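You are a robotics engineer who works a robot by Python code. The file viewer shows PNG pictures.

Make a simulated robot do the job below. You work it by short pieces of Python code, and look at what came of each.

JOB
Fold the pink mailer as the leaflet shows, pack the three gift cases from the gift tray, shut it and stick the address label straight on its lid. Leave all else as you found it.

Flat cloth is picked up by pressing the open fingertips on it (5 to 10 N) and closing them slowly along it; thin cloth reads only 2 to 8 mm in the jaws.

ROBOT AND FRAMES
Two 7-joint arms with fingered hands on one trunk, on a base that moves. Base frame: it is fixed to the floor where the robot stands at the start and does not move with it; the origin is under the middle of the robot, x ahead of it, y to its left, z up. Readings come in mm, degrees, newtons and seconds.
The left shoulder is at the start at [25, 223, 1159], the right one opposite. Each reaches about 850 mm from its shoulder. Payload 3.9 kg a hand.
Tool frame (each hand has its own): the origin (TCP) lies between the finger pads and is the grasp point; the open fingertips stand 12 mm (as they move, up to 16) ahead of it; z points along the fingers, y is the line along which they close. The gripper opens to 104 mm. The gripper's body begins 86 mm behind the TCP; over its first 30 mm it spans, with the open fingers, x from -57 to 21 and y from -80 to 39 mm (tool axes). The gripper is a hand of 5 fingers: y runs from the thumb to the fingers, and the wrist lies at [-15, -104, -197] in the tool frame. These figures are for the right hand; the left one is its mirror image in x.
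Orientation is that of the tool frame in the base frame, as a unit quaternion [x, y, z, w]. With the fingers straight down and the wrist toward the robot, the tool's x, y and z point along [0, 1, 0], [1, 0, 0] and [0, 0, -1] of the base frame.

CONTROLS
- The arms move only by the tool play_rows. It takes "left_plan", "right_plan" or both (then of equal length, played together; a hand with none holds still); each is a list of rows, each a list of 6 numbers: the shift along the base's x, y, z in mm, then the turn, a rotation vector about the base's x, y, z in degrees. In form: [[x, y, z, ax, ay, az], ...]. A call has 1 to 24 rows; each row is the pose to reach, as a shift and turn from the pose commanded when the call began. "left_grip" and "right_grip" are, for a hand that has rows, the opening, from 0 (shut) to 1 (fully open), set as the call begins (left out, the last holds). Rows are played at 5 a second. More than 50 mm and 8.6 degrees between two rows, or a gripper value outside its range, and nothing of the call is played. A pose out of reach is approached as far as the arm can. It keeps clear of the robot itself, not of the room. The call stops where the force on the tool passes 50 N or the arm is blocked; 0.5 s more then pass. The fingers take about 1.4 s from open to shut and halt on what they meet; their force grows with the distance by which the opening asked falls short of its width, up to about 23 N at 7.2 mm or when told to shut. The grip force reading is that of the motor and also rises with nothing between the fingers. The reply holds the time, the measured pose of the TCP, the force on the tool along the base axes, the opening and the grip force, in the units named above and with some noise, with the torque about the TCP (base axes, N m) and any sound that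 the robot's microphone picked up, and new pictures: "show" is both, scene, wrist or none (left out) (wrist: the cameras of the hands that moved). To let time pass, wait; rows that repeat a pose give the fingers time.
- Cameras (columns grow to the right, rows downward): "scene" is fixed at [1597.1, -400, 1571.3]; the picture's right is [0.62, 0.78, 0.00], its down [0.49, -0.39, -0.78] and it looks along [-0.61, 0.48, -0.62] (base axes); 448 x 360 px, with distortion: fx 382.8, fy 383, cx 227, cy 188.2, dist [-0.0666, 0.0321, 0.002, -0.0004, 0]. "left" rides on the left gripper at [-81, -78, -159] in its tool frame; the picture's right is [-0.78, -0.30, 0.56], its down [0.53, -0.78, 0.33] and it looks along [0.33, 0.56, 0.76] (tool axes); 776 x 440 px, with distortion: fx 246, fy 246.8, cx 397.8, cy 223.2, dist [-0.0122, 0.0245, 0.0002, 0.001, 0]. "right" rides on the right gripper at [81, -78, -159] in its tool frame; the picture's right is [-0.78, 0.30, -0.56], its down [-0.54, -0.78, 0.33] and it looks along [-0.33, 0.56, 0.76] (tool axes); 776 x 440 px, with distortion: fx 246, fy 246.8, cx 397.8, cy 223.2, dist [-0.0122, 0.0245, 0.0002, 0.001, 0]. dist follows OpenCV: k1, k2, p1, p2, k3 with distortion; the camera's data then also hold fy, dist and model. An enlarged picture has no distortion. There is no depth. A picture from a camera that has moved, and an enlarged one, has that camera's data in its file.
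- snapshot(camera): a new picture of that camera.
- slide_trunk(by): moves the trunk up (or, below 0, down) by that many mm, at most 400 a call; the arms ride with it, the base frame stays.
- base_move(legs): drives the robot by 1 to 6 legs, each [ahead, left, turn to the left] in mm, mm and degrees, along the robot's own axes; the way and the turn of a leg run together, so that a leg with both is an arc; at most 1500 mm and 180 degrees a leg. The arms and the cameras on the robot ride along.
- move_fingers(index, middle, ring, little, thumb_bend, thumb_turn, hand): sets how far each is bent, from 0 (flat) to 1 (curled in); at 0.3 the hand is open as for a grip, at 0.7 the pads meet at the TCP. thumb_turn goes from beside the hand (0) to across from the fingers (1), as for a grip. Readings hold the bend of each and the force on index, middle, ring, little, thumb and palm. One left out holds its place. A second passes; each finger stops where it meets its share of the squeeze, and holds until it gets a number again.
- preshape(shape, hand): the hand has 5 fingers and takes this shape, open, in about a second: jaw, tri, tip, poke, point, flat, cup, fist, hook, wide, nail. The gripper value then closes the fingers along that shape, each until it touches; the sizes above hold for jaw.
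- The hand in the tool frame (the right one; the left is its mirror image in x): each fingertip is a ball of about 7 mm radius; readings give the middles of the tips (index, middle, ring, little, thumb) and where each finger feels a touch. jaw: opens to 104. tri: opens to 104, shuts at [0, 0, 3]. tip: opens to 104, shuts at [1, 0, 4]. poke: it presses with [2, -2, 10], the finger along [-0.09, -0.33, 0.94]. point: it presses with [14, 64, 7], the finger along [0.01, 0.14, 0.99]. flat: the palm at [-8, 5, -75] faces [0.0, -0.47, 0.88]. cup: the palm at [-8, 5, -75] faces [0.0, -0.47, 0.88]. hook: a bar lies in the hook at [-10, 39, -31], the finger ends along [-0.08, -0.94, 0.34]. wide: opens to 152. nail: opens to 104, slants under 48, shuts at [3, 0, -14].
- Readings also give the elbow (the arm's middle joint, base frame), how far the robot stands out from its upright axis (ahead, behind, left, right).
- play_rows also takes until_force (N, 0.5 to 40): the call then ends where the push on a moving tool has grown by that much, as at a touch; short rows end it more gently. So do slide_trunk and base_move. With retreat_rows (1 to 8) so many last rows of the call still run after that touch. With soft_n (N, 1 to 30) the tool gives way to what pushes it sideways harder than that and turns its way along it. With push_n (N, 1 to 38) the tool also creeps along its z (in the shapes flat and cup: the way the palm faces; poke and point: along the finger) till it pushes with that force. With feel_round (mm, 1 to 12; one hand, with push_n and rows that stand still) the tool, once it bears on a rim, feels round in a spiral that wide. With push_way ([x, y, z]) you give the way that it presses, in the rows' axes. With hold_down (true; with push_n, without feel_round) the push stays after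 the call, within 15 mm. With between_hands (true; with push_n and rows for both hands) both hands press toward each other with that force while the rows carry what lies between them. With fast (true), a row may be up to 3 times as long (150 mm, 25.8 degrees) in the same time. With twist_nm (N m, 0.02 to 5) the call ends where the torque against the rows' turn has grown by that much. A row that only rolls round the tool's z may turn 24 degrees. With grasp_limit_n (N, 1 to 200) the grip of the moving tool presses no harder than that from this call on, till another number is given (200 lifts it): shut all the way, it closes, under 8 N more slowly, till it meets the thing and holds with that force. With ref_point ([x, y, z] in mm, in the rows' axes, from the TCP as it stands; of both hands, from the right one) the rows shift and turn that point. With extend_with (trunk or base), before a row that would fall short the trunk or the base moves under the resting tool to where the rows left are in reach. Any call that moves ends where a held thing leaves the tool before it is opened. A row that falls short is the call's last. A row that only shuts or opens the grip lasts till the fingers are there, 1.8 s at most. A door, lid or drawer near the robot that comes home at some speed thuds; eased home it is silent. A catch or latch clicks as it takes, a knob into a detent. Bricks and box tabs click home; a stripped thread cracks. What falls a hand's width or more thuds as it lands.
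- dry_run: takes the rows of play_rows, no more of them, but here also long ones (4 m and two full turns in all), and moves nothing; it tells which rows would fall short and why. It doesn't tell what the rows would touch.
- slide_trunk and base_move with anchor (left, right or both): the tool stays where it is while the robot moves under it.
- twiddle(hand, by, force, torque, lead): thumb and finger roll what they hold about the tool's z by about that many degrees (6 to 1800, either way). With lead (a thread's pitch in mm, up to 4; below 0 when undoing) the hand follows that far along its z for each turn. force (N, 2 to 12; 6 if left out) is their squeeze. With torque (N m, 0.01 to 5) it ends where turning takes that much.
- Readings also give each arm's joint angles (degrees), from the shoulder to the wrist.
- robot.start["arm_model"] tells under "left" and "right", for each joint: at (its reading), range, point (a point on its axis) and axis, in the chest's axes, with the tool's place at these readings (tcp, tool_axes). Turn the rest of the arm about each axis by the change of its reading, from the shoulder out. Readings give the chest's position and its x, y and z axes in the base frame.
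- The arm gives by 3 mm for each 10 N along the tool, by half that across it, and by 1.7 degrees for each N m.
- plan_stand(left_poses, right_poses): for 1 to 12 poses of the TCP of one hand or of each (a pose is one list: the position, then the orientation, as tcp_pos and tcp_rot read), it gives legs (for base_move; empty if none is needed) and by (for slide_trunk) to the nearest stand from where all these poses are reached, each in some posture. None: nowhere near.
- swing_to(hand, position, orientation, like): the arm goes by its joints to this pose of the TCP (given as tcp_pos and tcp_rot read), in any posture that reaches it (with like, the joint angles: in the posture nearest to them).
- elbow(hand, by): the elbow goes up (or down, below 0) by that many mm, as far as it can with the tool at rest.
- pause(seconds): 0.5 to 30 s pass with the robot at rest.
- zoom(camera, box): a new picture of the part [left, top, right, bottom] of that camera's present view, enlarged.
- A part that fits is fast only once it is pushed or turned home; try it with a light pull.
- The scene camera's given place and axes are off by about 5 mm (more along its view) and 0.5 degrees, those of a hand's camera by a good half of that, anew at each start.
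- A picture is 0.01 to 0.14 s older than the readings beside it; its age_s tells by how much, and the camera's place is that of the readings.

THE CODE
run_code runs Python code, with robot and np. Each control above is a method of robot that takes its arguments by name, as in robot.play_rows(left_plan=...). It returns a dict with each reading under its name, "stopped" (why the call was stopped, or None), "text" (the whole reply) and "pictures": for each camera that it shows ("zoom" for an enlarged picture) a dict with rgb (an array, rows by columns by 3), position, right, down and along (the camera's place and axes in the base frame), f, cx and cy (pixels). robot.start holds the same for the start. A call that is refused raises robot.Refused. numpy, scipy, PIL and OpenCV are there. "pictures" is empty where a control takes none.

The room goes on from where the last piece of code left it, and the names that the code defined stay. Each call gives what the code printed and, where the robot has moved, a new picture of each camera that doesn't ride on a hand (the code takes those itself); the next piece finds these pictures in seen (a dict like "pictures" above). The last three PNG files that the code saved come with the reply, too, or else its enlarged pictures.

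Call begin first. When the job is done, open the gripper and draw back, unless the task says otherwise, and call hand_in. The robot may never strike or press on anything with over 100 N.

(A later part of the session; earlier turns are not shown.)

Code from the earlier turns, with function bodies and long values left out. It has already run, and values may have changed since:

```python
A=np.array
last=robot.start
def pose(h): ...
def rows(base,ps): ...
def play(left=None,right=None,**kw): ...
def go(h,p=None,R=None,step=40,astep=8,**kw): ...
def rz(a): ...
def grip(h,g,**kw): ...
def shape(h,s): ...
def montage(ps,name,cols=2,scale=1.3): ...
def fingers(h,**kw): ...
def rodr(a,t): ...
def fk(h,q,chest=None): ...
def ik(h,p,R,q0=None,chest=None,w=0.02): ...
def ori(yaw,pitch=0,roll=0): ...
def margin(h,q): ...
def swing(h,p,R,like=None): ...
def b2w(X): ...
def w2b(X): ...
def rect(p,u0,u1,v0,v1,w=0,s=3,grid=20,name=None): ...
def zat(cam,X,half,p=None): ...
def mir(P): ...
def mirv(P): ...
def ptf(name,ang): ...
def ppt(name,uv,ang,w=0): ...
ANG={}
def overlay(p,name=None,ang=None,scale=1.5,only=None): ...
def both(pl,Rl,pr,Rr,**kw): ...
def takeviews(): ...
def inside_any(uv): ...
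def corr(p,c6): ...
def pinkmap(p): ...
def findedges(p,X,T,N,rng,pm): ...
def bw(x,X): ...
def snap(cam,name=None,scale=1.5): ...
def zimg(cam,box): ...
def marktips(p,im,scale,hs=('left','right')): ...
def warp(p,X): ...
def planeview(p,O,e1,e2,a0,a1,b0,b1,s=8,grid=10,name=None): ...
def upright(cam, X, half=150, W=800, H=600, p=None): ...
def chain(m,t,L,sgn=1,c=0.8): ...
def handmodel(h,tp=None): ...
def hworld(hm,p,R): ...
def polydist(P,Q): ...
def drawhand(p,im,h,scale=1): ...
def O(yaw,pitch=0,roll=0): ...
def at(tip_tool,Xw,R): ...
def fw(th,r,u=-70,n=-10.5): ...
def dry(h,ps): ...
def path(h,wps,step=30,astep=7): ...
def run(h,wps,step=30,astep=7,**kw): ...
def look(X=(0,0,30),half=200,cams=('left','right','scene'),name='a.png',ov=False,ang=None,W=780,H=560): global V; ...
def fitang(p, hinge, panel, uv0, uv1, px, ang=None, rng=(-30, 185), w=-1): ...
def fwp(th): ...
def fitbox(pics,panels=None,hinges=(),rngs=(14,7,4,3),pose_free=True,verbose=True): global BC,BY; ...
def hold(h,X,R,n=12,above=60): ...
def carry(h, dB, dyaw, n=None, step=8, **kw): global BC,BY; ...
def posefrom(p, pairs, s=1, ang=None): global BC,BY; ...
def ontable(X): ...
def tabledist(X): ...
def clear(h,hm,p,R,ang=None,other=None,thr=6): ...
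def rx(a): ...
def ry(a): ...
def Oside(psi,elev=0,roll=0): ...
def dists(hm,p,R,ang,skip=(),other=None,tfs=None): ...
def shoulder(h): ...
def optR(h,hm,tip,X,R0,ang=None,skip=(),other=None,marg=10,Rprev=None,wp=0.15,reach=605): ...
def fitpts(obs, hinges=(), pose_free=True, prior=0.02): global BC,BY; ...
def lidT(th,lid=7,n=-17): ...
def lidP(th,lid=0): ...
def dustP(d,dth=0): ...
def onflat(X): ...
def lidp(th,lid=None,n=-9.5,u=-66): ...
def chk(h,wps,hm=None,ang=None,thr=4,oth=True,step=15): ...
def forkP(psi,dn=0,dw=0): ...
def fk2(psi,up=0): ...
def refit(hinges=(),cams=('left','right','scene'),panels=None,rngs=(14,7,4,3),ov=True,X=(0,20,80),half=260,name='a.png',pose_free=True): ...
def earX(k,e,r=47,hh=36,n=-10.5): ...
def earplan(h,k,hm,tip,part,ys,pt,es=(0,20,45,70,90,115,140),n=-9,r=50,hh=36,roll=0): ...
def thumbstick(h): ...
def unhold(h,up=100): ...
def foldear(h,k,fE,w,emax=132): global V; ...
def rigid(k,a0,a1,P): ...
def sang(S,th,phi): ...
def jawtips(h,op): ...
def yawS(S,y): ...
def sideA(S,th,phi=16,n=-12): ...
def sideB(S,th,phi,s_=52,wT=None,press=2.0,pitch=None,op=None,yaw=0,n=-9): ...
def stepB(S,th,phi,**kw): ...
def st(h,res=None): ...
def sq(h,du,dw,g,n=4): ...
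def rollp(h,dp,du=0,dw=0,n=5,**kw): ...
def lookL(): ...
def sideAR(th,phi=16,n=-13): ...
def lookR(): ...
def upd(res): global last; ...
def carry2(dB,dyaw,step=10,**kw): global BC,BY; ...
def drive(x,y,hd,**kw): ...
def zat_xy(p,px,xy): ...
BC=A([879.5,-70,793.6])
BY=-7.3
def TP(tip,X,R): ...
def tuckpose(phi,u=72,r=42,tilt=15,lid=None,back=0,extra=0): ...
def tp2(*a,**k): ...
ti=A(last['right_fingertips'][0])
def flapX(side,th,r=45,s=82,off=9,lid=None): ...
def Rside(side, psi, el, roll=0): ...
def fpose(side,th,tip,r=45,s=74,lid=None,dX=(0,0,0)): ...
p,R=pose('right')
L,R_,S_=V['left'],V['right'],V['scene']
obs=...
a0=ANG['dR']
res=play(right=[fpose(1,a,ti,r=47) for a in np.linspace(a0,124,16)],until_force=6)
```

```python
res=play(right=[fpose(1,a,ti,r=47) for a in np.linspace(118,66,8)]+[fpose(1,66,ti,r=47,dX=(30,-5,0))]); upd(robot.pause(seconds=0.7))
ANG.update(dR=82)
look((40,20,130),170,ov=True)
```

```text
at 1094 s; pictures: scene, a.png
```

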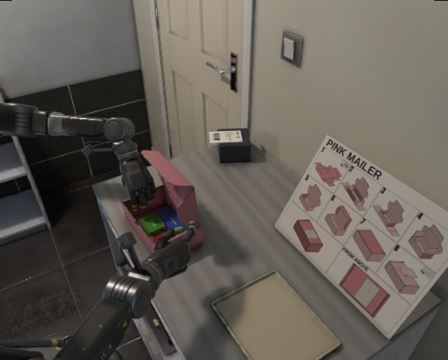

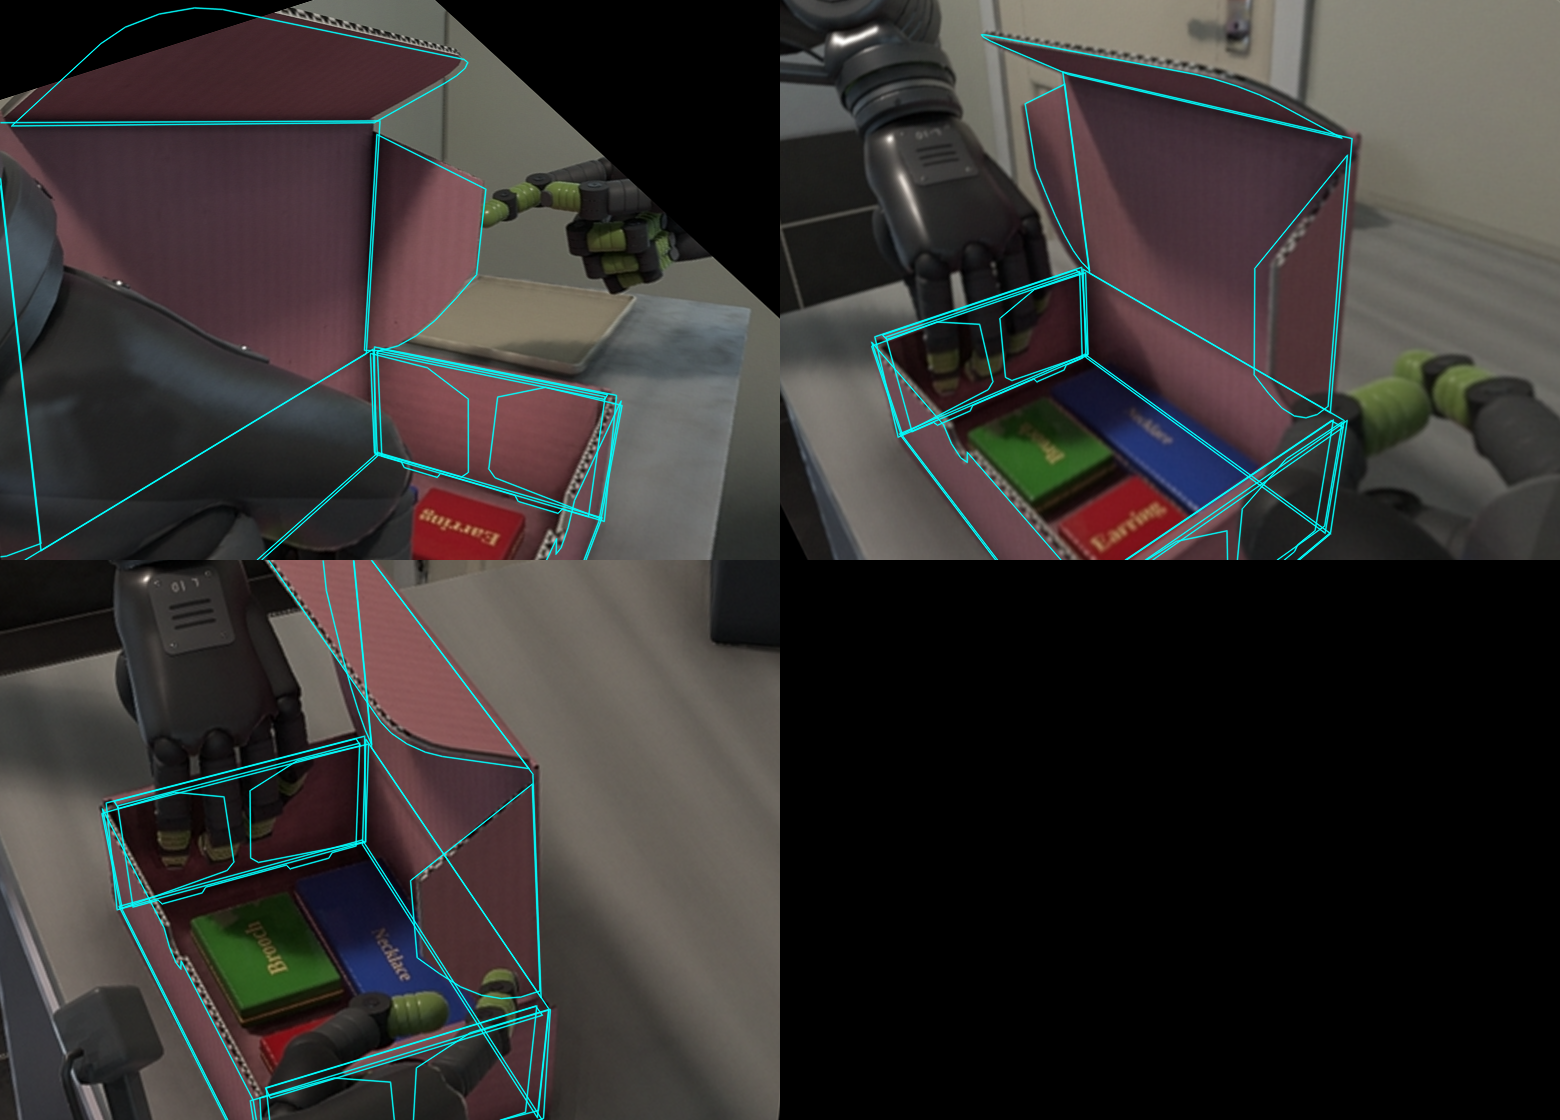

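```python
L,R_,S_=V['left'],V['right'],V['scene']
obs=[(L,(376,120),'lid',(97.3,265.3)),(S_,(537,205),'lid',(97.3,265.3)),(R_,(577,135),'lid',(97.3,265.3)),(L,(486,183),'dR',(156.8,237)),(S_,(418,323),'dR',(156.8,237)),(R_,(495,267),'dR',(156.8,237)),(R_,(245,104),'dL',(-156.8,237)),
 (L,(610,397),'front',(105,-134.7)),(S_,(102,243),'front',(-105,-134.7)),(R_,(94,342),'front',(-105,-134.7)),(L,(373,349),'back',(104,135.5)),(S_,(364,179),'back',(-104,135.5))]
fitpts(obs,hinges=('lid','dR'),prior=0.02)
tw=A([[6,78,-4],[-11,78,-3],[-28,78,-7],[-43,73,-24],[0,-80,-8.]]); hmW=handmodel('right',tw)
for el in (15,25,35,45):
    for u,w in ((85,42),(85,50)):
        R=Rside(1,0,el); p=b2w([u,0,w]); print(el,u,w,clear('right',hmW,p,R,{'lid':10},thr=8),'|',clear('right',hmW,p,R,{'lid':90,'tuck':90,'dR':90},thr=3)); 
    dry('right',[(p,R)])
```

```text
res [0.8 2.3 1.2 2.1 1.7 1.1 0.9 3.8 2.3 1.2 2.2 1.2] [876.3 -65.4 793.6] -4.2 {'lid': 5.7, 'dR': 76.7}
15 85 42 little/base:7 thumbM/front:2 thumb/front:-1 indexM/back:-8 index/back:-8 middleM/back:0 middle/back:0 ringM/back:1 ring/back:-3 little/back:8 indexM/lid:7 index/lid:7 thumbM/eFR:3 thumb/eFR:-1 indexM/eBR:-8 index/eBR:-7 middleM/eBR:0 middle/eBR:0 ringM/eBR:2 ring/eBR:-2 indexP/oR:7 indexM/oR:-6 index/oR:-4 middleM/oR:-1 middle/oR:-1 ringM/oR:-1 ring/oR:-5 little/oR:5 thumbM/oR:2 thumb/oR:1 indexM/bR:5 index/bR:8 indexM/iR:-2 index/iR:-2 middleM/iR:7 middle/iR:6 ringM/iR:6 ring/iR:4 thumb/iR:7 littleP/table:8 littleM/table:5 little/table:2 | thumbM/front:2 thumb/front:-1 indexM/back:-8 index/back:-8 middleM/back:0 middle/back:0 ringM/back:1 ring/back:-3 thumbM/eFR:3 thumb/eFR:-1 indexM/eBR:-8 index/eBR:-7 middleM/eBR:0 middle/eBR:0 ringM/eBR:2 ring/eBR:-2 indexM/dR:0 index/dR:1 indexM/oR:-6 index/oR:-4 middleM/oR:-1 middle/oR:-1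 ringM/oR:-1 ring/oR:-5 thumbM/oR:2 thumb/oR:1 indexM/iR:-2 index/iR:-2 little/table:2
15 85 50 thumbM/front:2 thumb/front:-1 indexM/back:-9 index/back:-8 middleM/back:0 middle/back:0 ringM/back:1 ring/back:-3 little/back:7 indexM/lid:0 index/lid:0 thumbM/eFR:3 thumb/eFR:-1 indexM/eBR:-8 index/eBR:-7 middleM/eBR:0 middle/eBR:0 ringM/eBR:2 ring/eBR:-2 little/eBR:8 indexM/dR:2 index/dR:3 indexP/oR:7 indexM/oR:-6 index/oR:-4 middleM/oR:-1 middle/oR:-1 ringM/oR:-1 ring/oR:-5 little/oR:5 thumbM/oR:2 thumb/oR:1 indexP/bR:7 indexM/bR:-3 index/bR:1 indexM/iR:-3 index/iR:-2 middleM/iR:6 middle/iR:6 ringM/iR:6 ring/iR:4 thumb/iR:7 | thumbM/front:2 thumb/front:-1 indexM/back:-9 index/back:-8 middleM/back:0 middle/back:0 ringM/back:1 ring/back:-3 indexM/lid:0 index/lid:0 thumbM/eFR:3 thumb/eFR:-1 indexM/eBR:-8 index/eBR:-7 middleM/eBR:0 middle/eBR:0 ringM/eBR:2 ring/eBR:-2 indexM/dR:-1 index/dR:-1 indexM/oR:-6 index/oR:-4 middleM/oR:-1 middle/oR:-1 ringM/oR:-1 ring/oR:-5 thumbM/oR:2 thumb/oR:1 indexM/bR:-3 index/bR:1 indexM/iR:-3 index/iR:-2
every row is in reach
25 85 42 thumbM/front:1 thumb/front:-2 indexM/back:-9 index/back:-8 middleM/back:0 middle/back:0 ringM/back:4 ring/back:-1 indexM/lid:3 index/lid:4 thumbM/eFR:1 thumb/eFR:-2 indexP/eBR:6 indexM/eBR:-6 index/eBR:-5 middleM/eBR:0 middle/eBR:0 ringM/eBR:5 ring/eBR:0 indexM/dR:6 index/dR:6 indexP/oR:3 indexM/oR:-9 index/oR:-2 middleM/oR:-1 middle/oR:0 ringM/oR:2 ring/oR:-2 thumbM/oR:1 thumb/oR:1 indexP/bR:3 indexM/bR:0 index/bR:5 indexM/iR:-3 index/iR:-2 middleM/iR:7 middle/iR:6 ring/iR:6 thumb/iR:7 | thumbM/front:1 thumb/front:-2 indexM/back:-9 index/back:-8 middleM/back:0 middle/back:0 ring/back:-1 thumbM/eFR:1 thumb/eFR:-2 indexM/eBR:-6 index/eBR:-5 middleM/eBR:0 middle/eBR:0 ring/eBR:0 indexM/dR:-2 index/dR:-2 indexP/oR:3 indexM/oR:-9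 index/oR:-2 middleM/oR:-1 middle/oR:0 ringM/oR:2 ring/oR:-2 thumbM/oR:1 thumb/oR:1 indexM/bR:0 indexM/iR:-3 index/iR:-2
25 85 50 thumbM/front:0 thumb/front:-2 indexM/back:-9 index/back:-8 middleM/back:0 middle/back:0 ringM/back:4 ring/back:-1 indexM/lid:-4 index/lid:-3 thumbM/eFR:1 thumb/eFR:-2 indexM/eBR:-6 index/eBR:-5 middleM/eBR:0 middle/eBR:0 ringM/eBR:5 ring/eBR:-1 indexM/dR:-1 index/dR:-1 indexP/oR:4 indexM/oR:-9 index/oR:-2 middleM/oR:-1 middle/oR:0 ringM/oR:2 ring/oR:-2 thumbM/oR:1 thumb/oR:1 indexP/bR:4 indexM/bR:-7 index/bR:-1 thumbM/bR:6 thumb/bR:6 indexM/iR:-3 index/iR:-3 middleM/iR:6 middle/iR:6 ring/iR:6 thumb/iR:6 | thumbM/front:0 thumb/front:-2 indexM/back:-9 index/back:-8 middleM/back:0 middle/back:0 ring/back:-1 indexM/lid:-4 index/lid:-3 thumbM/eFR:1 thumb/eFR:-2 indexM/eBR:-6 index/eBR:-5 middleM/eBR:0 middle/eBR:0 ring/eBR:-1 indexM/dR:-3 index/dR:-3 indexM/oR:-9 index/oR:-2 middleM/oR:-1 middle/oR:0 ringM/oR:2 ring/oR:-2 thumbM/oR:1 thumb/oR:1 indexM/bR:-7 index/bR:-1 indexM/iR:-3 index/iR:-3
every row is in reach
35 85 42 thumbM/front:-2 thumb/front:-2 indexP/back:7 indexM/back:-9 index/back:-8 middleM/back:0 middle/back:0 ringM/back:6 ring/back:1 indexM/lid:0 index/lid:0 thumbM/eFR:-1 thumb/eFR:-2 indexP/eBR:3 indexM/eBR:-9 index/eBR:-2 middleM/eBR:0 middle/eBR:0 ringM/eBR:7 ring/eBR:1 indexP/dR:6 indexM/dR:1 index/dR:3 indexP/oR:-1 indexM/oR:-6 index/oR:1 middleM/oR:-1 middle/oR:-1 ringM/oR:4 ring/oR:-1 thumbM/oR:0 thumb/oR:0 indexP/bR:-1 indexM/bR:-6 index/bR:3 thumbM/bR:4 thumb/bR:6 indexP/iR:5 indexM/iR:-6 index/iR:-2 middleM/iR:6 middle/iR:6 ring/iR:8 thumbM/iR:7 thumb/iR:6 | thumbM/front:-2 thumb/front:-2 indexM/back:-9 index/back:-8 middleM/back:0 middle/back:0 ring/back:1 indexM/lid:-1 index/lid:0 thumbM/eFR:-1 thumb/eFR:-2 indexM/eBR:-9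 index/eBR:-2 middleM/eBR:0 middle/eBR:0 ring/eBR:1 indexM/dR:-4 index/dR:-4 indexP/oR:-1 indexM/oR:-6 index/oR:1 middleM/oR:-1 middle/oR:-1 ring/oR:-1 thumbM/oR:0 thumb/oR:0 indexP/bR:-1 indexM/bR:-6 indexM/iR:-6 index/iR:-2
35 85 50 thumbM/front:-2 thumb/front:-3 indexM/back:-9 index/back:-8 middleM/back:-1 middle/back:0 ringM/back:7 ring/back:1 indexM/lid:-8 index/lid:-7 thumbM/eFR:-1 thumb/eFR:-3 indexM/eBR:-3 index/eBR:-2 middleM/eBR:0 middle/eBR:0 ringM/eBR:7 ring/eBR:1 indexP/dR:6 indexM/dR:-5 index/dR:-5 indexP/oR:4 indexM/oR:-5 index/oR:1 middleM/oR:-1 middle/oR:-1 ringM/oR:4 ring/oR:-1 thumbM/oR:0 thumb/oR:0 indexP/bR:4 indexM/bR:-6 index/bR:-2 middleM/bR:7 thumbM/bR:4 thumb/bR:4 indexM/iR:-5 index/iR:-2 middleM/iR:6 middle/iR:6 ring/iR:8 thumbM/iR:7 thumb/iR:6 | thumbM/front:-2 thumb/front:-3 indexM/back:-9 index/back:-8 middleM/back:-1 middle/back:0 ring/back:1 indexM/lid:-8 index/lid:-7 thumbM/eFR:-1 thumb/eFR:-3 indexM/eBR:-3 index/eBR:-2 middleM/eBR:0 middle/eBR:0 ring/eBR:1 indexM/dR:-6 index/dR:-5 indexM/oR:-5 index/oR:1 middleM/oR:-1 middle/oR:-1 ring/oR:-1 thumbM/oR:0 thumb/oR:0 indexM/bR:-6 index/bR:-2 indexM/iR:-5 index/iR:-2
every row is in reach
45 85 42 thumbM/front:-4 thumb/front:-3 indexP/back:6 indexM/back:-9 index/back:-8 middleM/back:-1 middle/back:0 ringM/back:8 ring/back:3 indexP/lid:7 indexM/lid:-4 index/lid:-2 thumbM/eFR:-4 thumb/eFR:-3 indexP/eBR:3 indexM/eBR:-5 index/eBR:1 middleM/eBR:-1 middle/eBR:0 ring/eBR:3 indexP/dR:1 indexM/dR:-4 index/dR:1 indexP/oR:-2 indexM/oR:-6 index/oR:4 middleM/oR:-2 middle/oR:-1 ringM/oR:5 ring/oR:1 thumbM/oR:-2 thumb/oR:-1 indexP/bR:-2 indexM/bR:-6 index/bR:3 middleM/bR:6 thumbM/bR:1 thumb/bR:4 indexP/iR:2 indexM/iR:-7 index/iR:0 middleM/iR:6 middle/iR:6 thumbM/iR:5 thumb/iR:5 | thumbM/front:-4 thumb/front:-3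 indexM/back:-9 index/back:-8 middleM/back:-1 middle/back:0 ring/back:3 indexM/lid:-6 index/lid:-2 thumbM/eFR:-4 thumb/eFR:-3 indexP/eBR:3 indexM/eBR:-5 index/eBR:1 middleM/eBR:-1 middle/eBR:0 indexM/dR:-5 index/dR:-4 indexP/oR:-2 indexM/oR:-6 middleM/oR:-2 middle/oR:-1 ring/oR:1 thumbM/oR:-2 thumb/oR:-1 indexP/bR:-2 indexM/bR:-6 index/bR:3 thumbM/bR:1 indexP/iR:2 indexM/iR:-7 index/iR:0
45 85 50 thumbM/front:-2 thumb/front:-3 indexM/back:-8 index/back:-7 middleM/back:-1 middle/back:-1 ringM/back:8 ring/back:2 indexP/lid:7 indexM/lid:-9 index/lid:-8 middleM/lid:7 middle/lid:8 thumbM/eFR:-1 thumb/eFR:-2 indexM/eBR:1 index/eBR:1 middleM/eBR:-1 middle/eBR:0 ring/eBR:3 indexP/dR:1 indexM/dR:-7 index/dR:-6 indexP/oR:6 indexM/oR:0 index/oR:4 middleM/oR:-2 middle/oR:-1 ringM/oR:5 ring/oR:1 thumbM/oR:0 thumb/oR:0 indexP/bR:6 indexM/bR:-3 index/bR:0 middleM/bR:3 middle/bR:8 thumbM/bR:4 thumb/bR:4 indexM/iR:-3 index/iR:0 middleM/iR:6 middle/iR:6 thumbM/iR:5 thumb/iR:5 | thumbM/front:-2 thumb/front:-3 indexM/back:-8 index/back:-7 middleM/back:-1 middle/back:-1 ring/back:2 indexM/lid:-8 index/lid:-7 thumbM/eFR:-1 thumb/eFR:-2 indexM/eBR:1 index/eBR:1 middleM/eBR:-1 middle/eBR:0 ring/eBR:3 indexM/dR:-6 index/dR:-5 indexM/oR:0 middleM/oR:-2 middle/oR:-1 ring/oR:1 thumbM/oR:0 thumb/oR:0 indexM/bR:-3 index/bR:0 middleM/bR:3 indexM/iR:-3 index/iR:0
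every row is in reach
at 1094 s; pictures: scene
```

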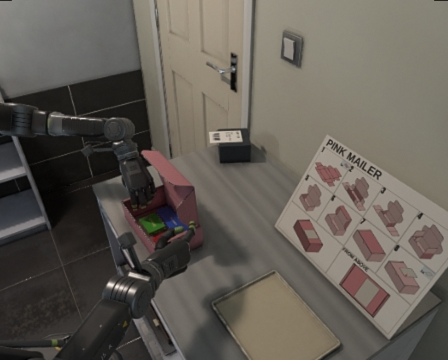

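```python
hmJ=handmodel('right',jawtips('right',6)); hmO=handmodel('right',jawtips('right',32))
for tilt in (15,25,35):
    for v in (-30,-38):
        R=rz(BY)*rx(tilt)*ori(180); p=b2w([104.3,v,44])
        print(tilt,v,(rz(-BY)*R).apply([0,0,1]),clear('right',hmO,p,R,{'lid':8},thr=6),'|',clear('right',hmJ,p,R,{'lid':25},thr=5))
    dry('right',[(p,R)])
```

```text
15 -30 [-0.   0.3 -1. ] palm/dR:1 | index/eFR:4 thumb/eFR:0 palm/dR:-14 thumb/oR:-1 little/bR:3 index/iR:-1 middle/iR:-1 ring/iR:0 little/iR:2
15 -38 [-0.   0.3 -1. ]  | index/eFR:4 middle/eFR:5 thumb/eFR:0 palm/dR:-8 thumb/oR:-1 little/bR:3 index/iR:-1 middle/iR:-1 ring/iR:0 little/iR:2
every row is in reach
25 -30 [ 0.   0.4 -0.9]  | index/eFR:5 thumb/eFR:0 palm/dR:0 thumb/oR:-1 little/bR:3 index/iR:-1 middle/iR:-1 ring/iR:0 little/iR:3
25 -38 [ 0.   0.4 -0.9] indexP/front:4 indexM/front:5 | indexP/front:4 index/eFR:4 middle/eFR:5 thumb/eFR:0 thumb/oR:-1 little/bR:3 index/iR:-1 middle/iR:-1 ring/iR:0 little/iR:3
every row is in reach
35 -30 [ 0.   0.6 -0.8] indexP/front:4 | indexP/front:4 index/eFR:5 thumb/eFR:0 thumb/oR:-1 ring/bR:4 index/iR:-1 middle/iR:-1 ring/iR:0
35 -38 [ 0.   0.6 -0.8] indexP/front:-2 indexM/front:-1 | indexP/front:-1 indexM/front:0 index/eFR:4 middle/eFR:5 thumb/eFR:0 thumb/oR:-1 ring/bR:4 index/iR:-1 middle/iR:-1 ring/iR:0
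every row is in reach
at 1094 s; pictures: scene
```

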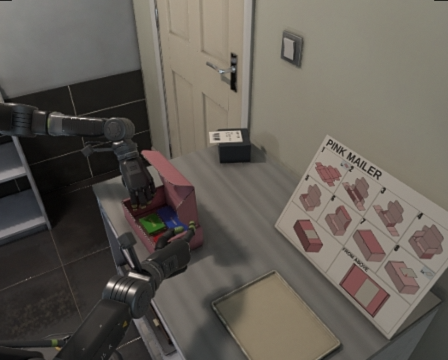

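```python
Rh=rz(BY)*rx(25)*ori(180); ph=b2w([104.3,-35,46])
run('right',[(b2w([200,-90,160]),rz(BY)*rx(25)*ori(180,25))])
shape('right','jaw'); grip('right',0.3); upd(robot.pause(seconds=1.5))
wps=[(b2w([104.3,-75,125]),Rh),(b2w([104.3,-48,85]),Rh),(ph,Rh)]
chk('right',wps,thr=5); print(last['right_opening'])
```

```text
every row is in reach
30.6
at 1103 s; pictures: scene
```

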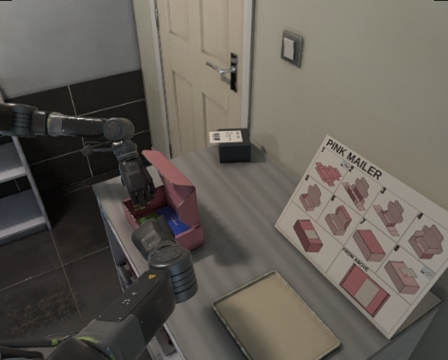

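```python
run('right',wps[:1]); res=run('right',wps[1:],step=10,until_force=3); st('right',res)
if not res['stopped']:
    res=upd(robot.play_rows(right_plan=[[0]*6]*3,right_grip=0,grasp_limit_n=200)); st('right',res)
    res=upd(robot.play_rows(right_plan=[[0]*6]*6,push_n=9,push_way=[0,0,-1],hold_down=True)); st('right',res)
    res=go('left',pose('left')[0]+[0,0,2],pose('left')[1]); res=upd(robot.play_rows(left_plan=[[0]*6]*4,left_grip=0.3)); upd(robot.pause(seconds=0.5)); st('left',res)
    wl=[(b2w([-104.3,-35,100]),O(0)),(b2w([-180,-60,140]),O(0,10))]; chk('left',wl); run('left',wl,step=15)
    shape('left','point'); upd(robot.pause(seconds=2)); tl=A(last['left_fingertips'][0]); print(last['left_fingertips'])
    wl=[(b2w([-230,-30,150]),Rside(-1,5,40)),fpose(-1,-15,tl,dX=(-70,0,0))]; chk('left',wl)
```

```text
r tcp [104.7 -36.4  47.5] F [-0.1, 0.1, 0.8] ff [0.0, 0.1, 0.0, 0.0, 0.0, 0.0]  
r tcp [104.7 -36.   47.9] F [-0.4, 0.1, 0.5] ff [10.2, 6.2, 3.6, 0.1, 20.7, 0.1]  
r tcp [104.2 -36.   45.7] F [1.4, -0.1, 9.9] ff [11.1, 6.4, 3.7, 0.0, 22.7, 0.1]  
l tcp [-102.2  -29.5   35.1] F [0.4, 0.4, -0.6] ff [0.0, 0.2, 0.0, 0.0, 0.1, 0.0]  
every row is in reach
[[-13.7, 63.2, -1.2], [10.3, -6.9, -56.4], [24.7, -9.8, -62.8], [37.7, -9.9, -66.4], [-18.1, 31.3, -26.9]]
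every row is in reach
at 1123 s; pictures: scene
```

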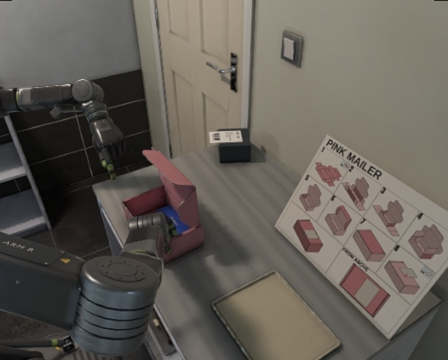

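```python
run('left',wl); upd(robot.pause(seconds=0.5))
dry('left',[fpose(-1,a,tl) for a in (-12,0,30,60,90,124)])
look((-20,20,110),190,ov=False,name='b.png'); montage([{'rgb':overlay(V[c],scale=1)} for c in ('left','right','scene')],'a.png',2,1)
```

```text
every row is in reach
at 1129 s; pictures: scene, b.png, a.png
```

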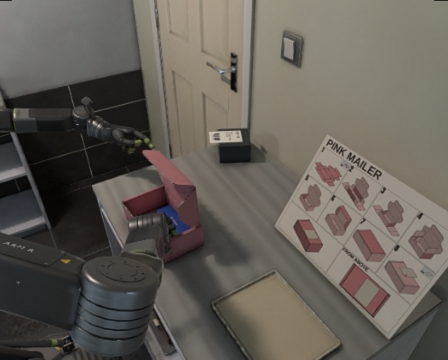

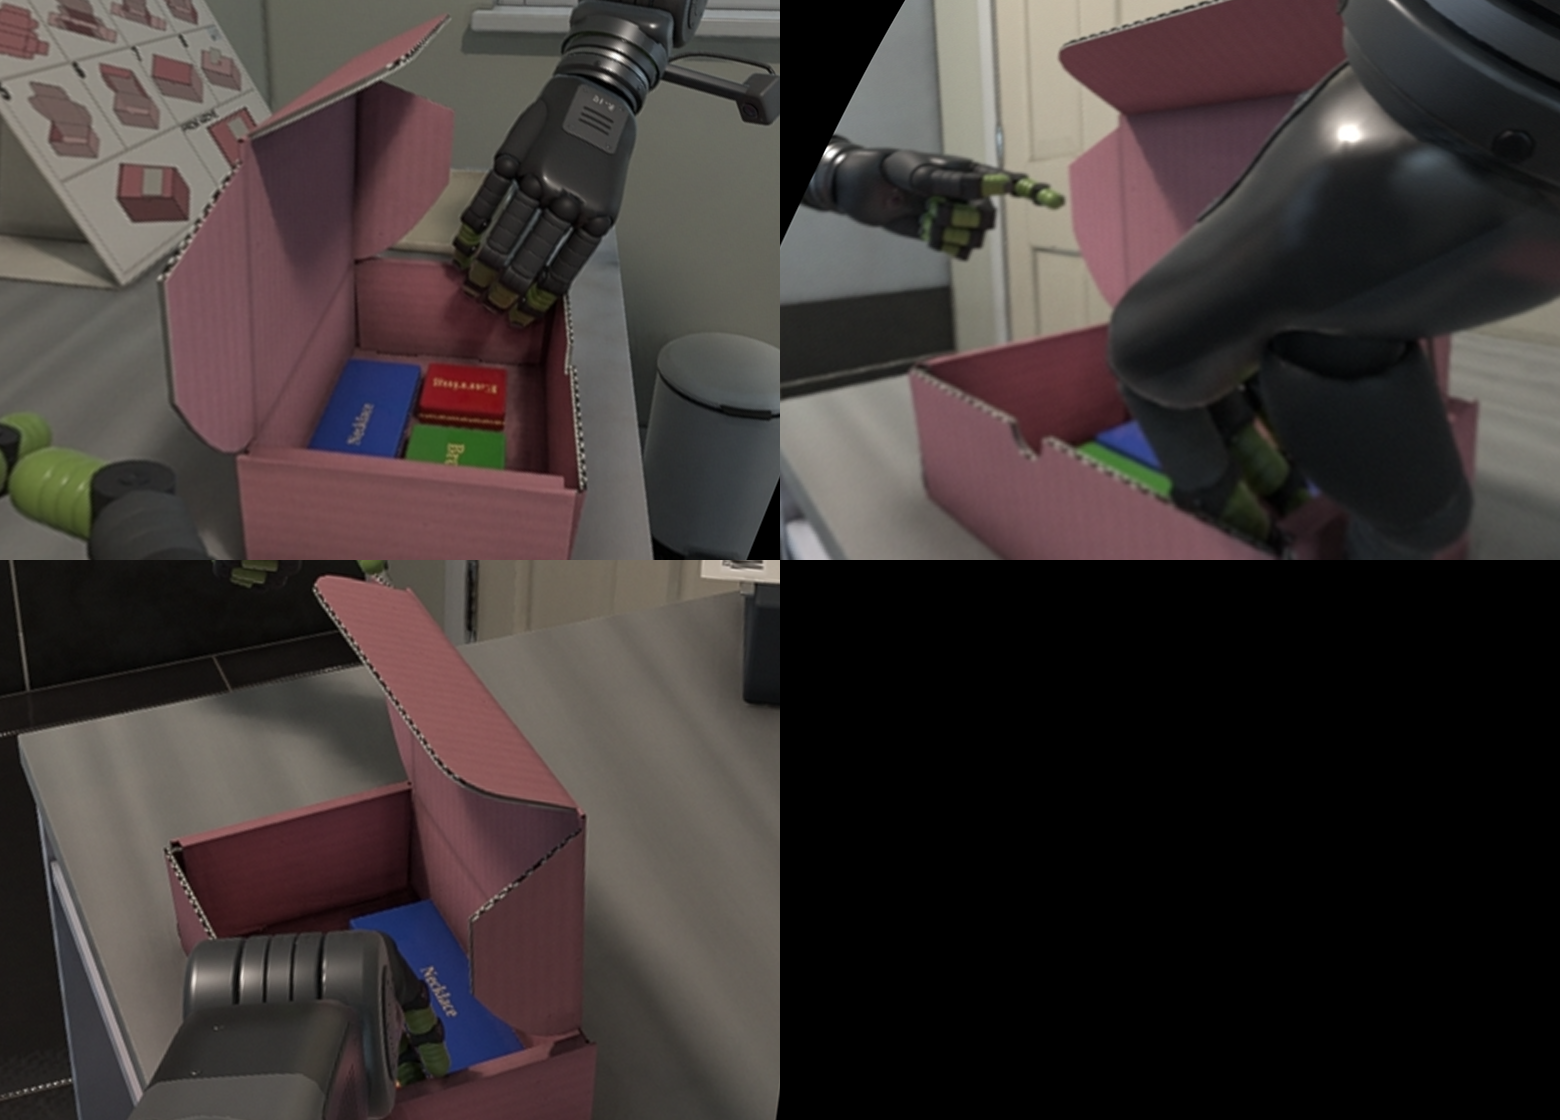

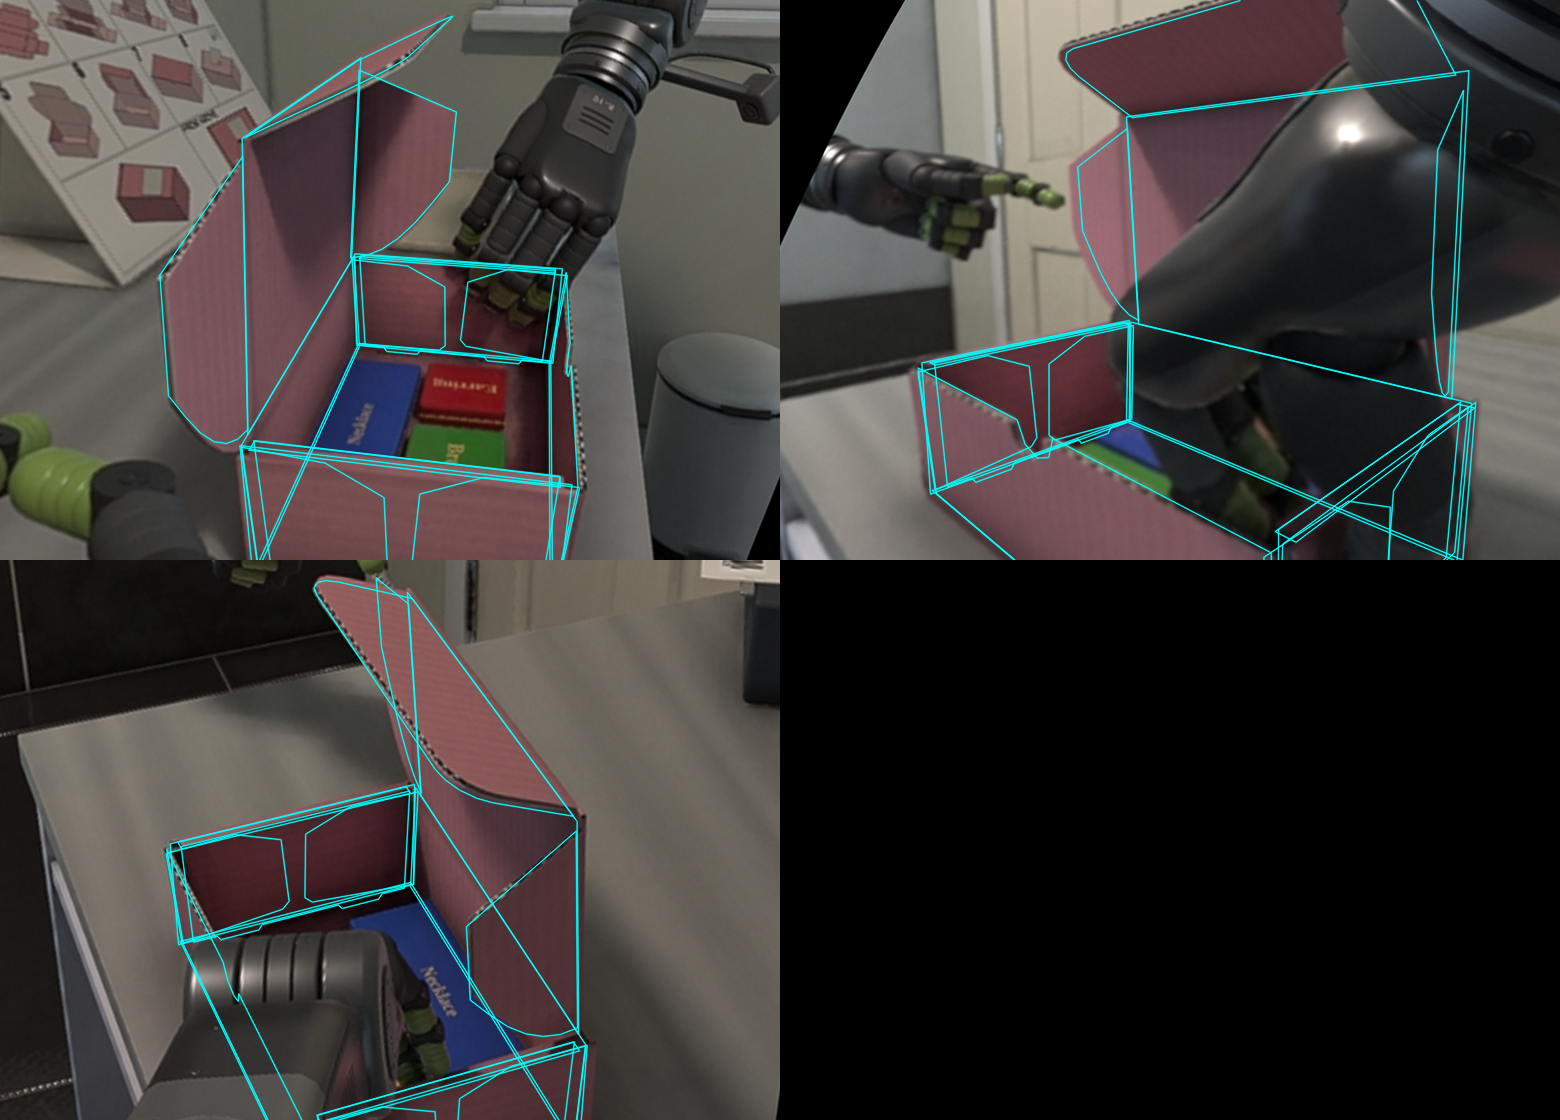

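```python
BC=BC+A([-1.5,0,0]); l0=ANG['lid']
res=run('left',[fpose(-1,-14,tl,r=48,dX=(-25,0,0)),fpose(-1,-14,tl,r=48)],step=12,until_force=3); st('left',res)
lf=lambda a: l0+np.interp(a,[0,30,60,90],[0,6,6,3])
for a0,a1 in ((-8,46),(52,88)):
    res=play(left=[fpose(-1,a,tl,r=48,lid=lf(a)) for a in np.arange(a0,a1+.1,6)],until_force=5); st('left',res); st('right')
    if res['stopped']: break
look((-20,20,130),190,ov=True,ang={**ANG,'dL':88,'lid':lf(88)},name='b.png')
p,R=pose('left'); run('left',[(p+rz(BY).apply([-25,5,0]),R),(p+rz(BY).apply([-70,-5,0]),R)],step=8); upd(robot.pause(seconds=0.7))
ANG.update(dL=50)
look((-20,20,130),190,ov=True)
```

```text
l tcp [-152.8   21.7  133. ] F [-0.1, -0.8, 0.3] ff [0.0, 0.0, 0.1, 0.1, 0.0, 0.0]  
l tcp [-130.4  -34.9  123.6] F [-0.2, 1.2, 1.3] ff [1.4, 0.1, 0.0, 0.1, 0.1, 0.1]  
r tcp [105.5 -37.9  45.2] F [1.1, -0.2, 9.4] ff [10.1, 5.3, 5.3, 0.3, 23.0, 0.0]  
l tcp [-82.7 -47.6 124.6] F [-1.4, 0.9, 0.9] ff [1.7, 0.1, 0.1, 0.1, 0.0, 0.1]  
r tcp [105.5 -37.5  45.3] F [1.8, 1.0, 10.0] ff [11.6, 5.5, 5.0, 0.4, 23.6, 0.0]
at 1141 s; pictures: scene, b.png, a.png
```

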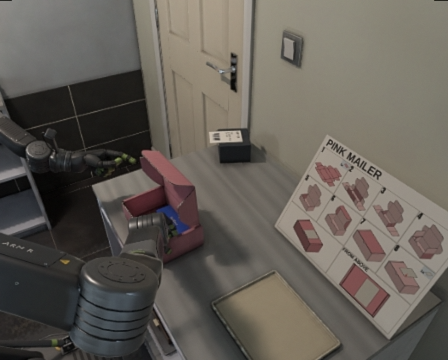

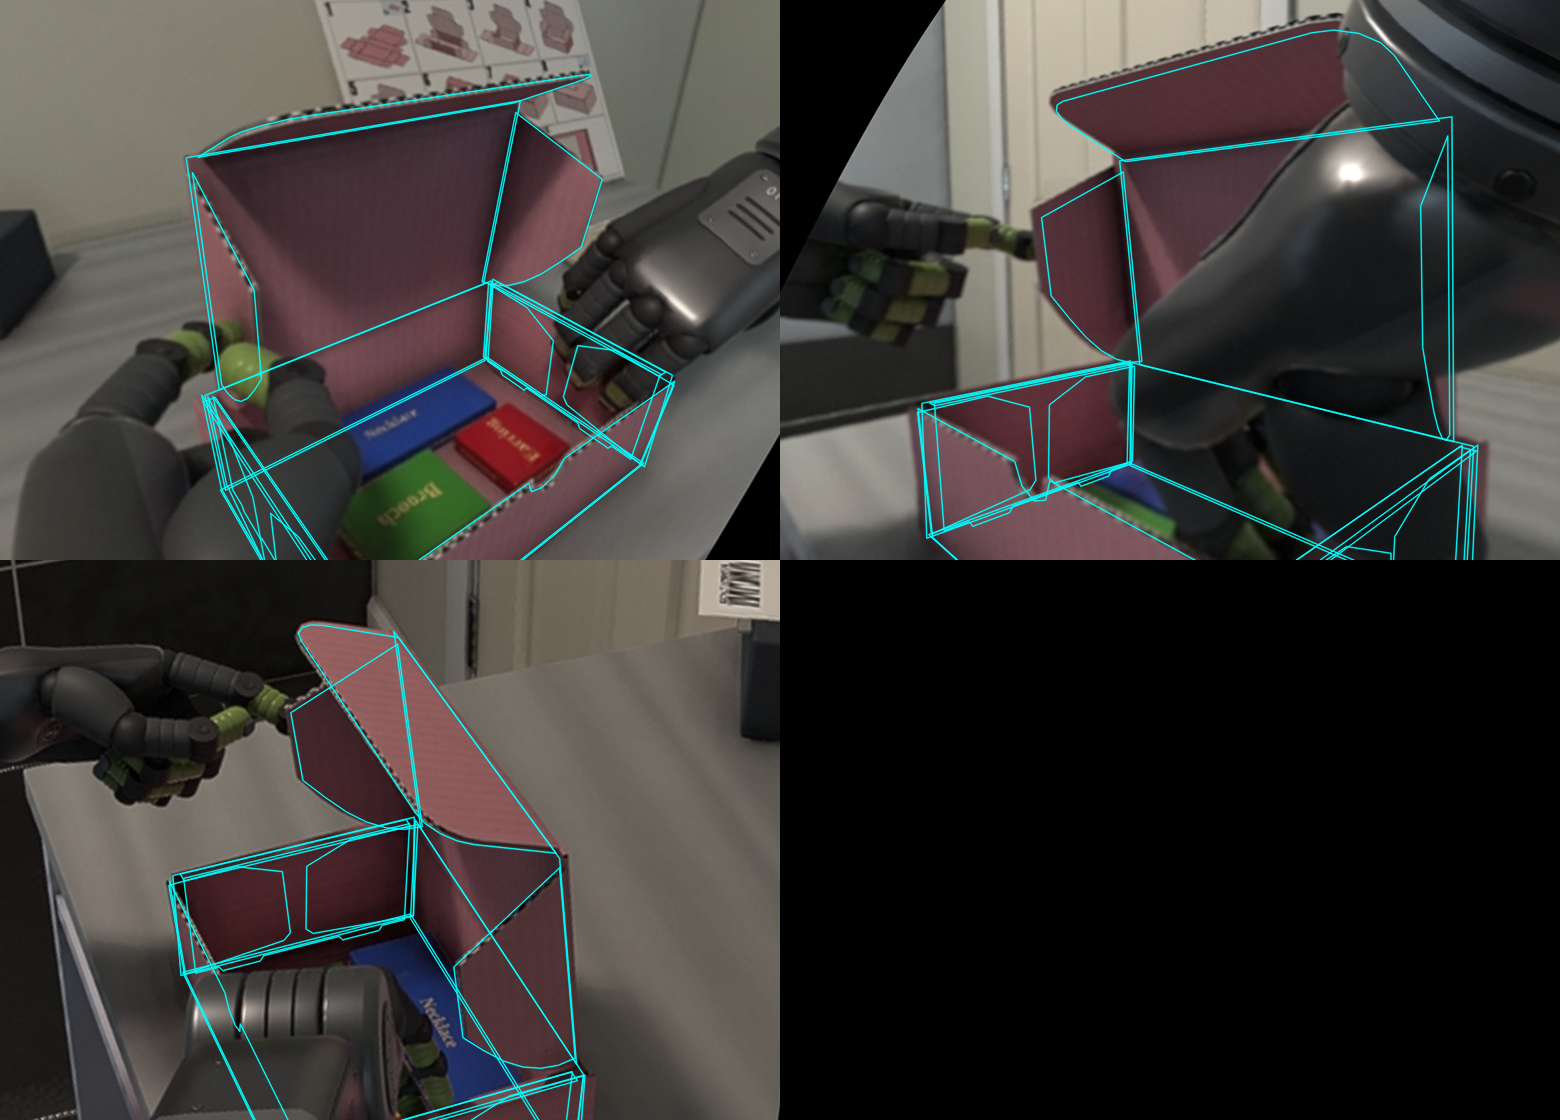

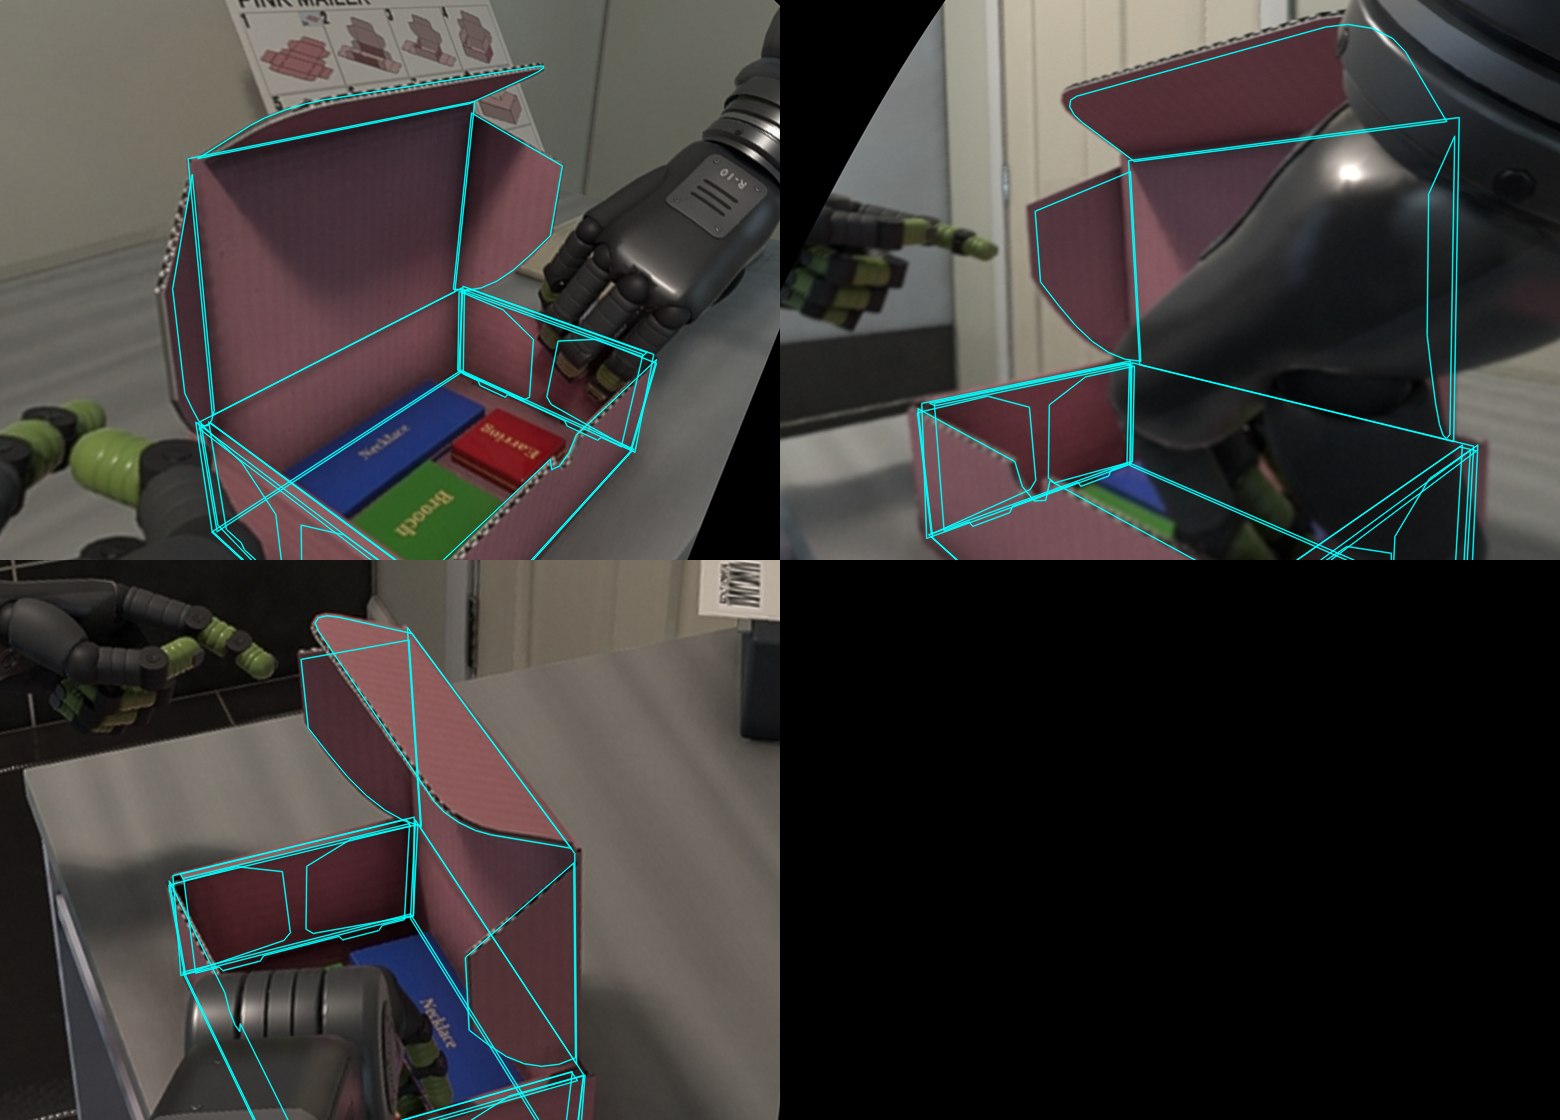

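```python
res=run('left',[fpose(-1,28,tl,r=47),fpose(-1,40,tl,r=47)],step=10,until_force=3); st('left',res)
res=play(left=[fpose(-1,a,tl,r=47) for a in np.linspace(46,126,18)],until_force=6); st('left',res); st('right')
look((-20,20,130),190,ov=True,ang={**ANG,'dL':126},name='b.png',cams=('left','scene'))
res=play(left=[fpose(-1,a,tl,r=47) for a in np.linspace(118,66,8)]+[fpose(-1,66,tl,r=47,dX=(-30,-5,0))]); upd(robot.pause(seconds=0.7))
ANG.update(dL=80)
look((-20,20,130),190,ov=True)
```

```text
l tcp [-134.3  -21.6  128.2] F [0.0, 0.1, -0.3] ff [0.0, 0.1, 0.0, 0.0, 0.0, 0.0]  
l tcp [-40.9 -32.8 127.6] F [-1.7, 0.3, 0.2] ff [1.8, 0.1, 0.1, 0.1, 0.1, 0.1]  
r tcp [106.2 -37.5  45.9] F [1.6, 0.8, 9.3] ff [12.6, 5.1, 4.0, 0.0, 23.2, 0.1]
at 1152 s; pictures: scene, b.png, a.png
```

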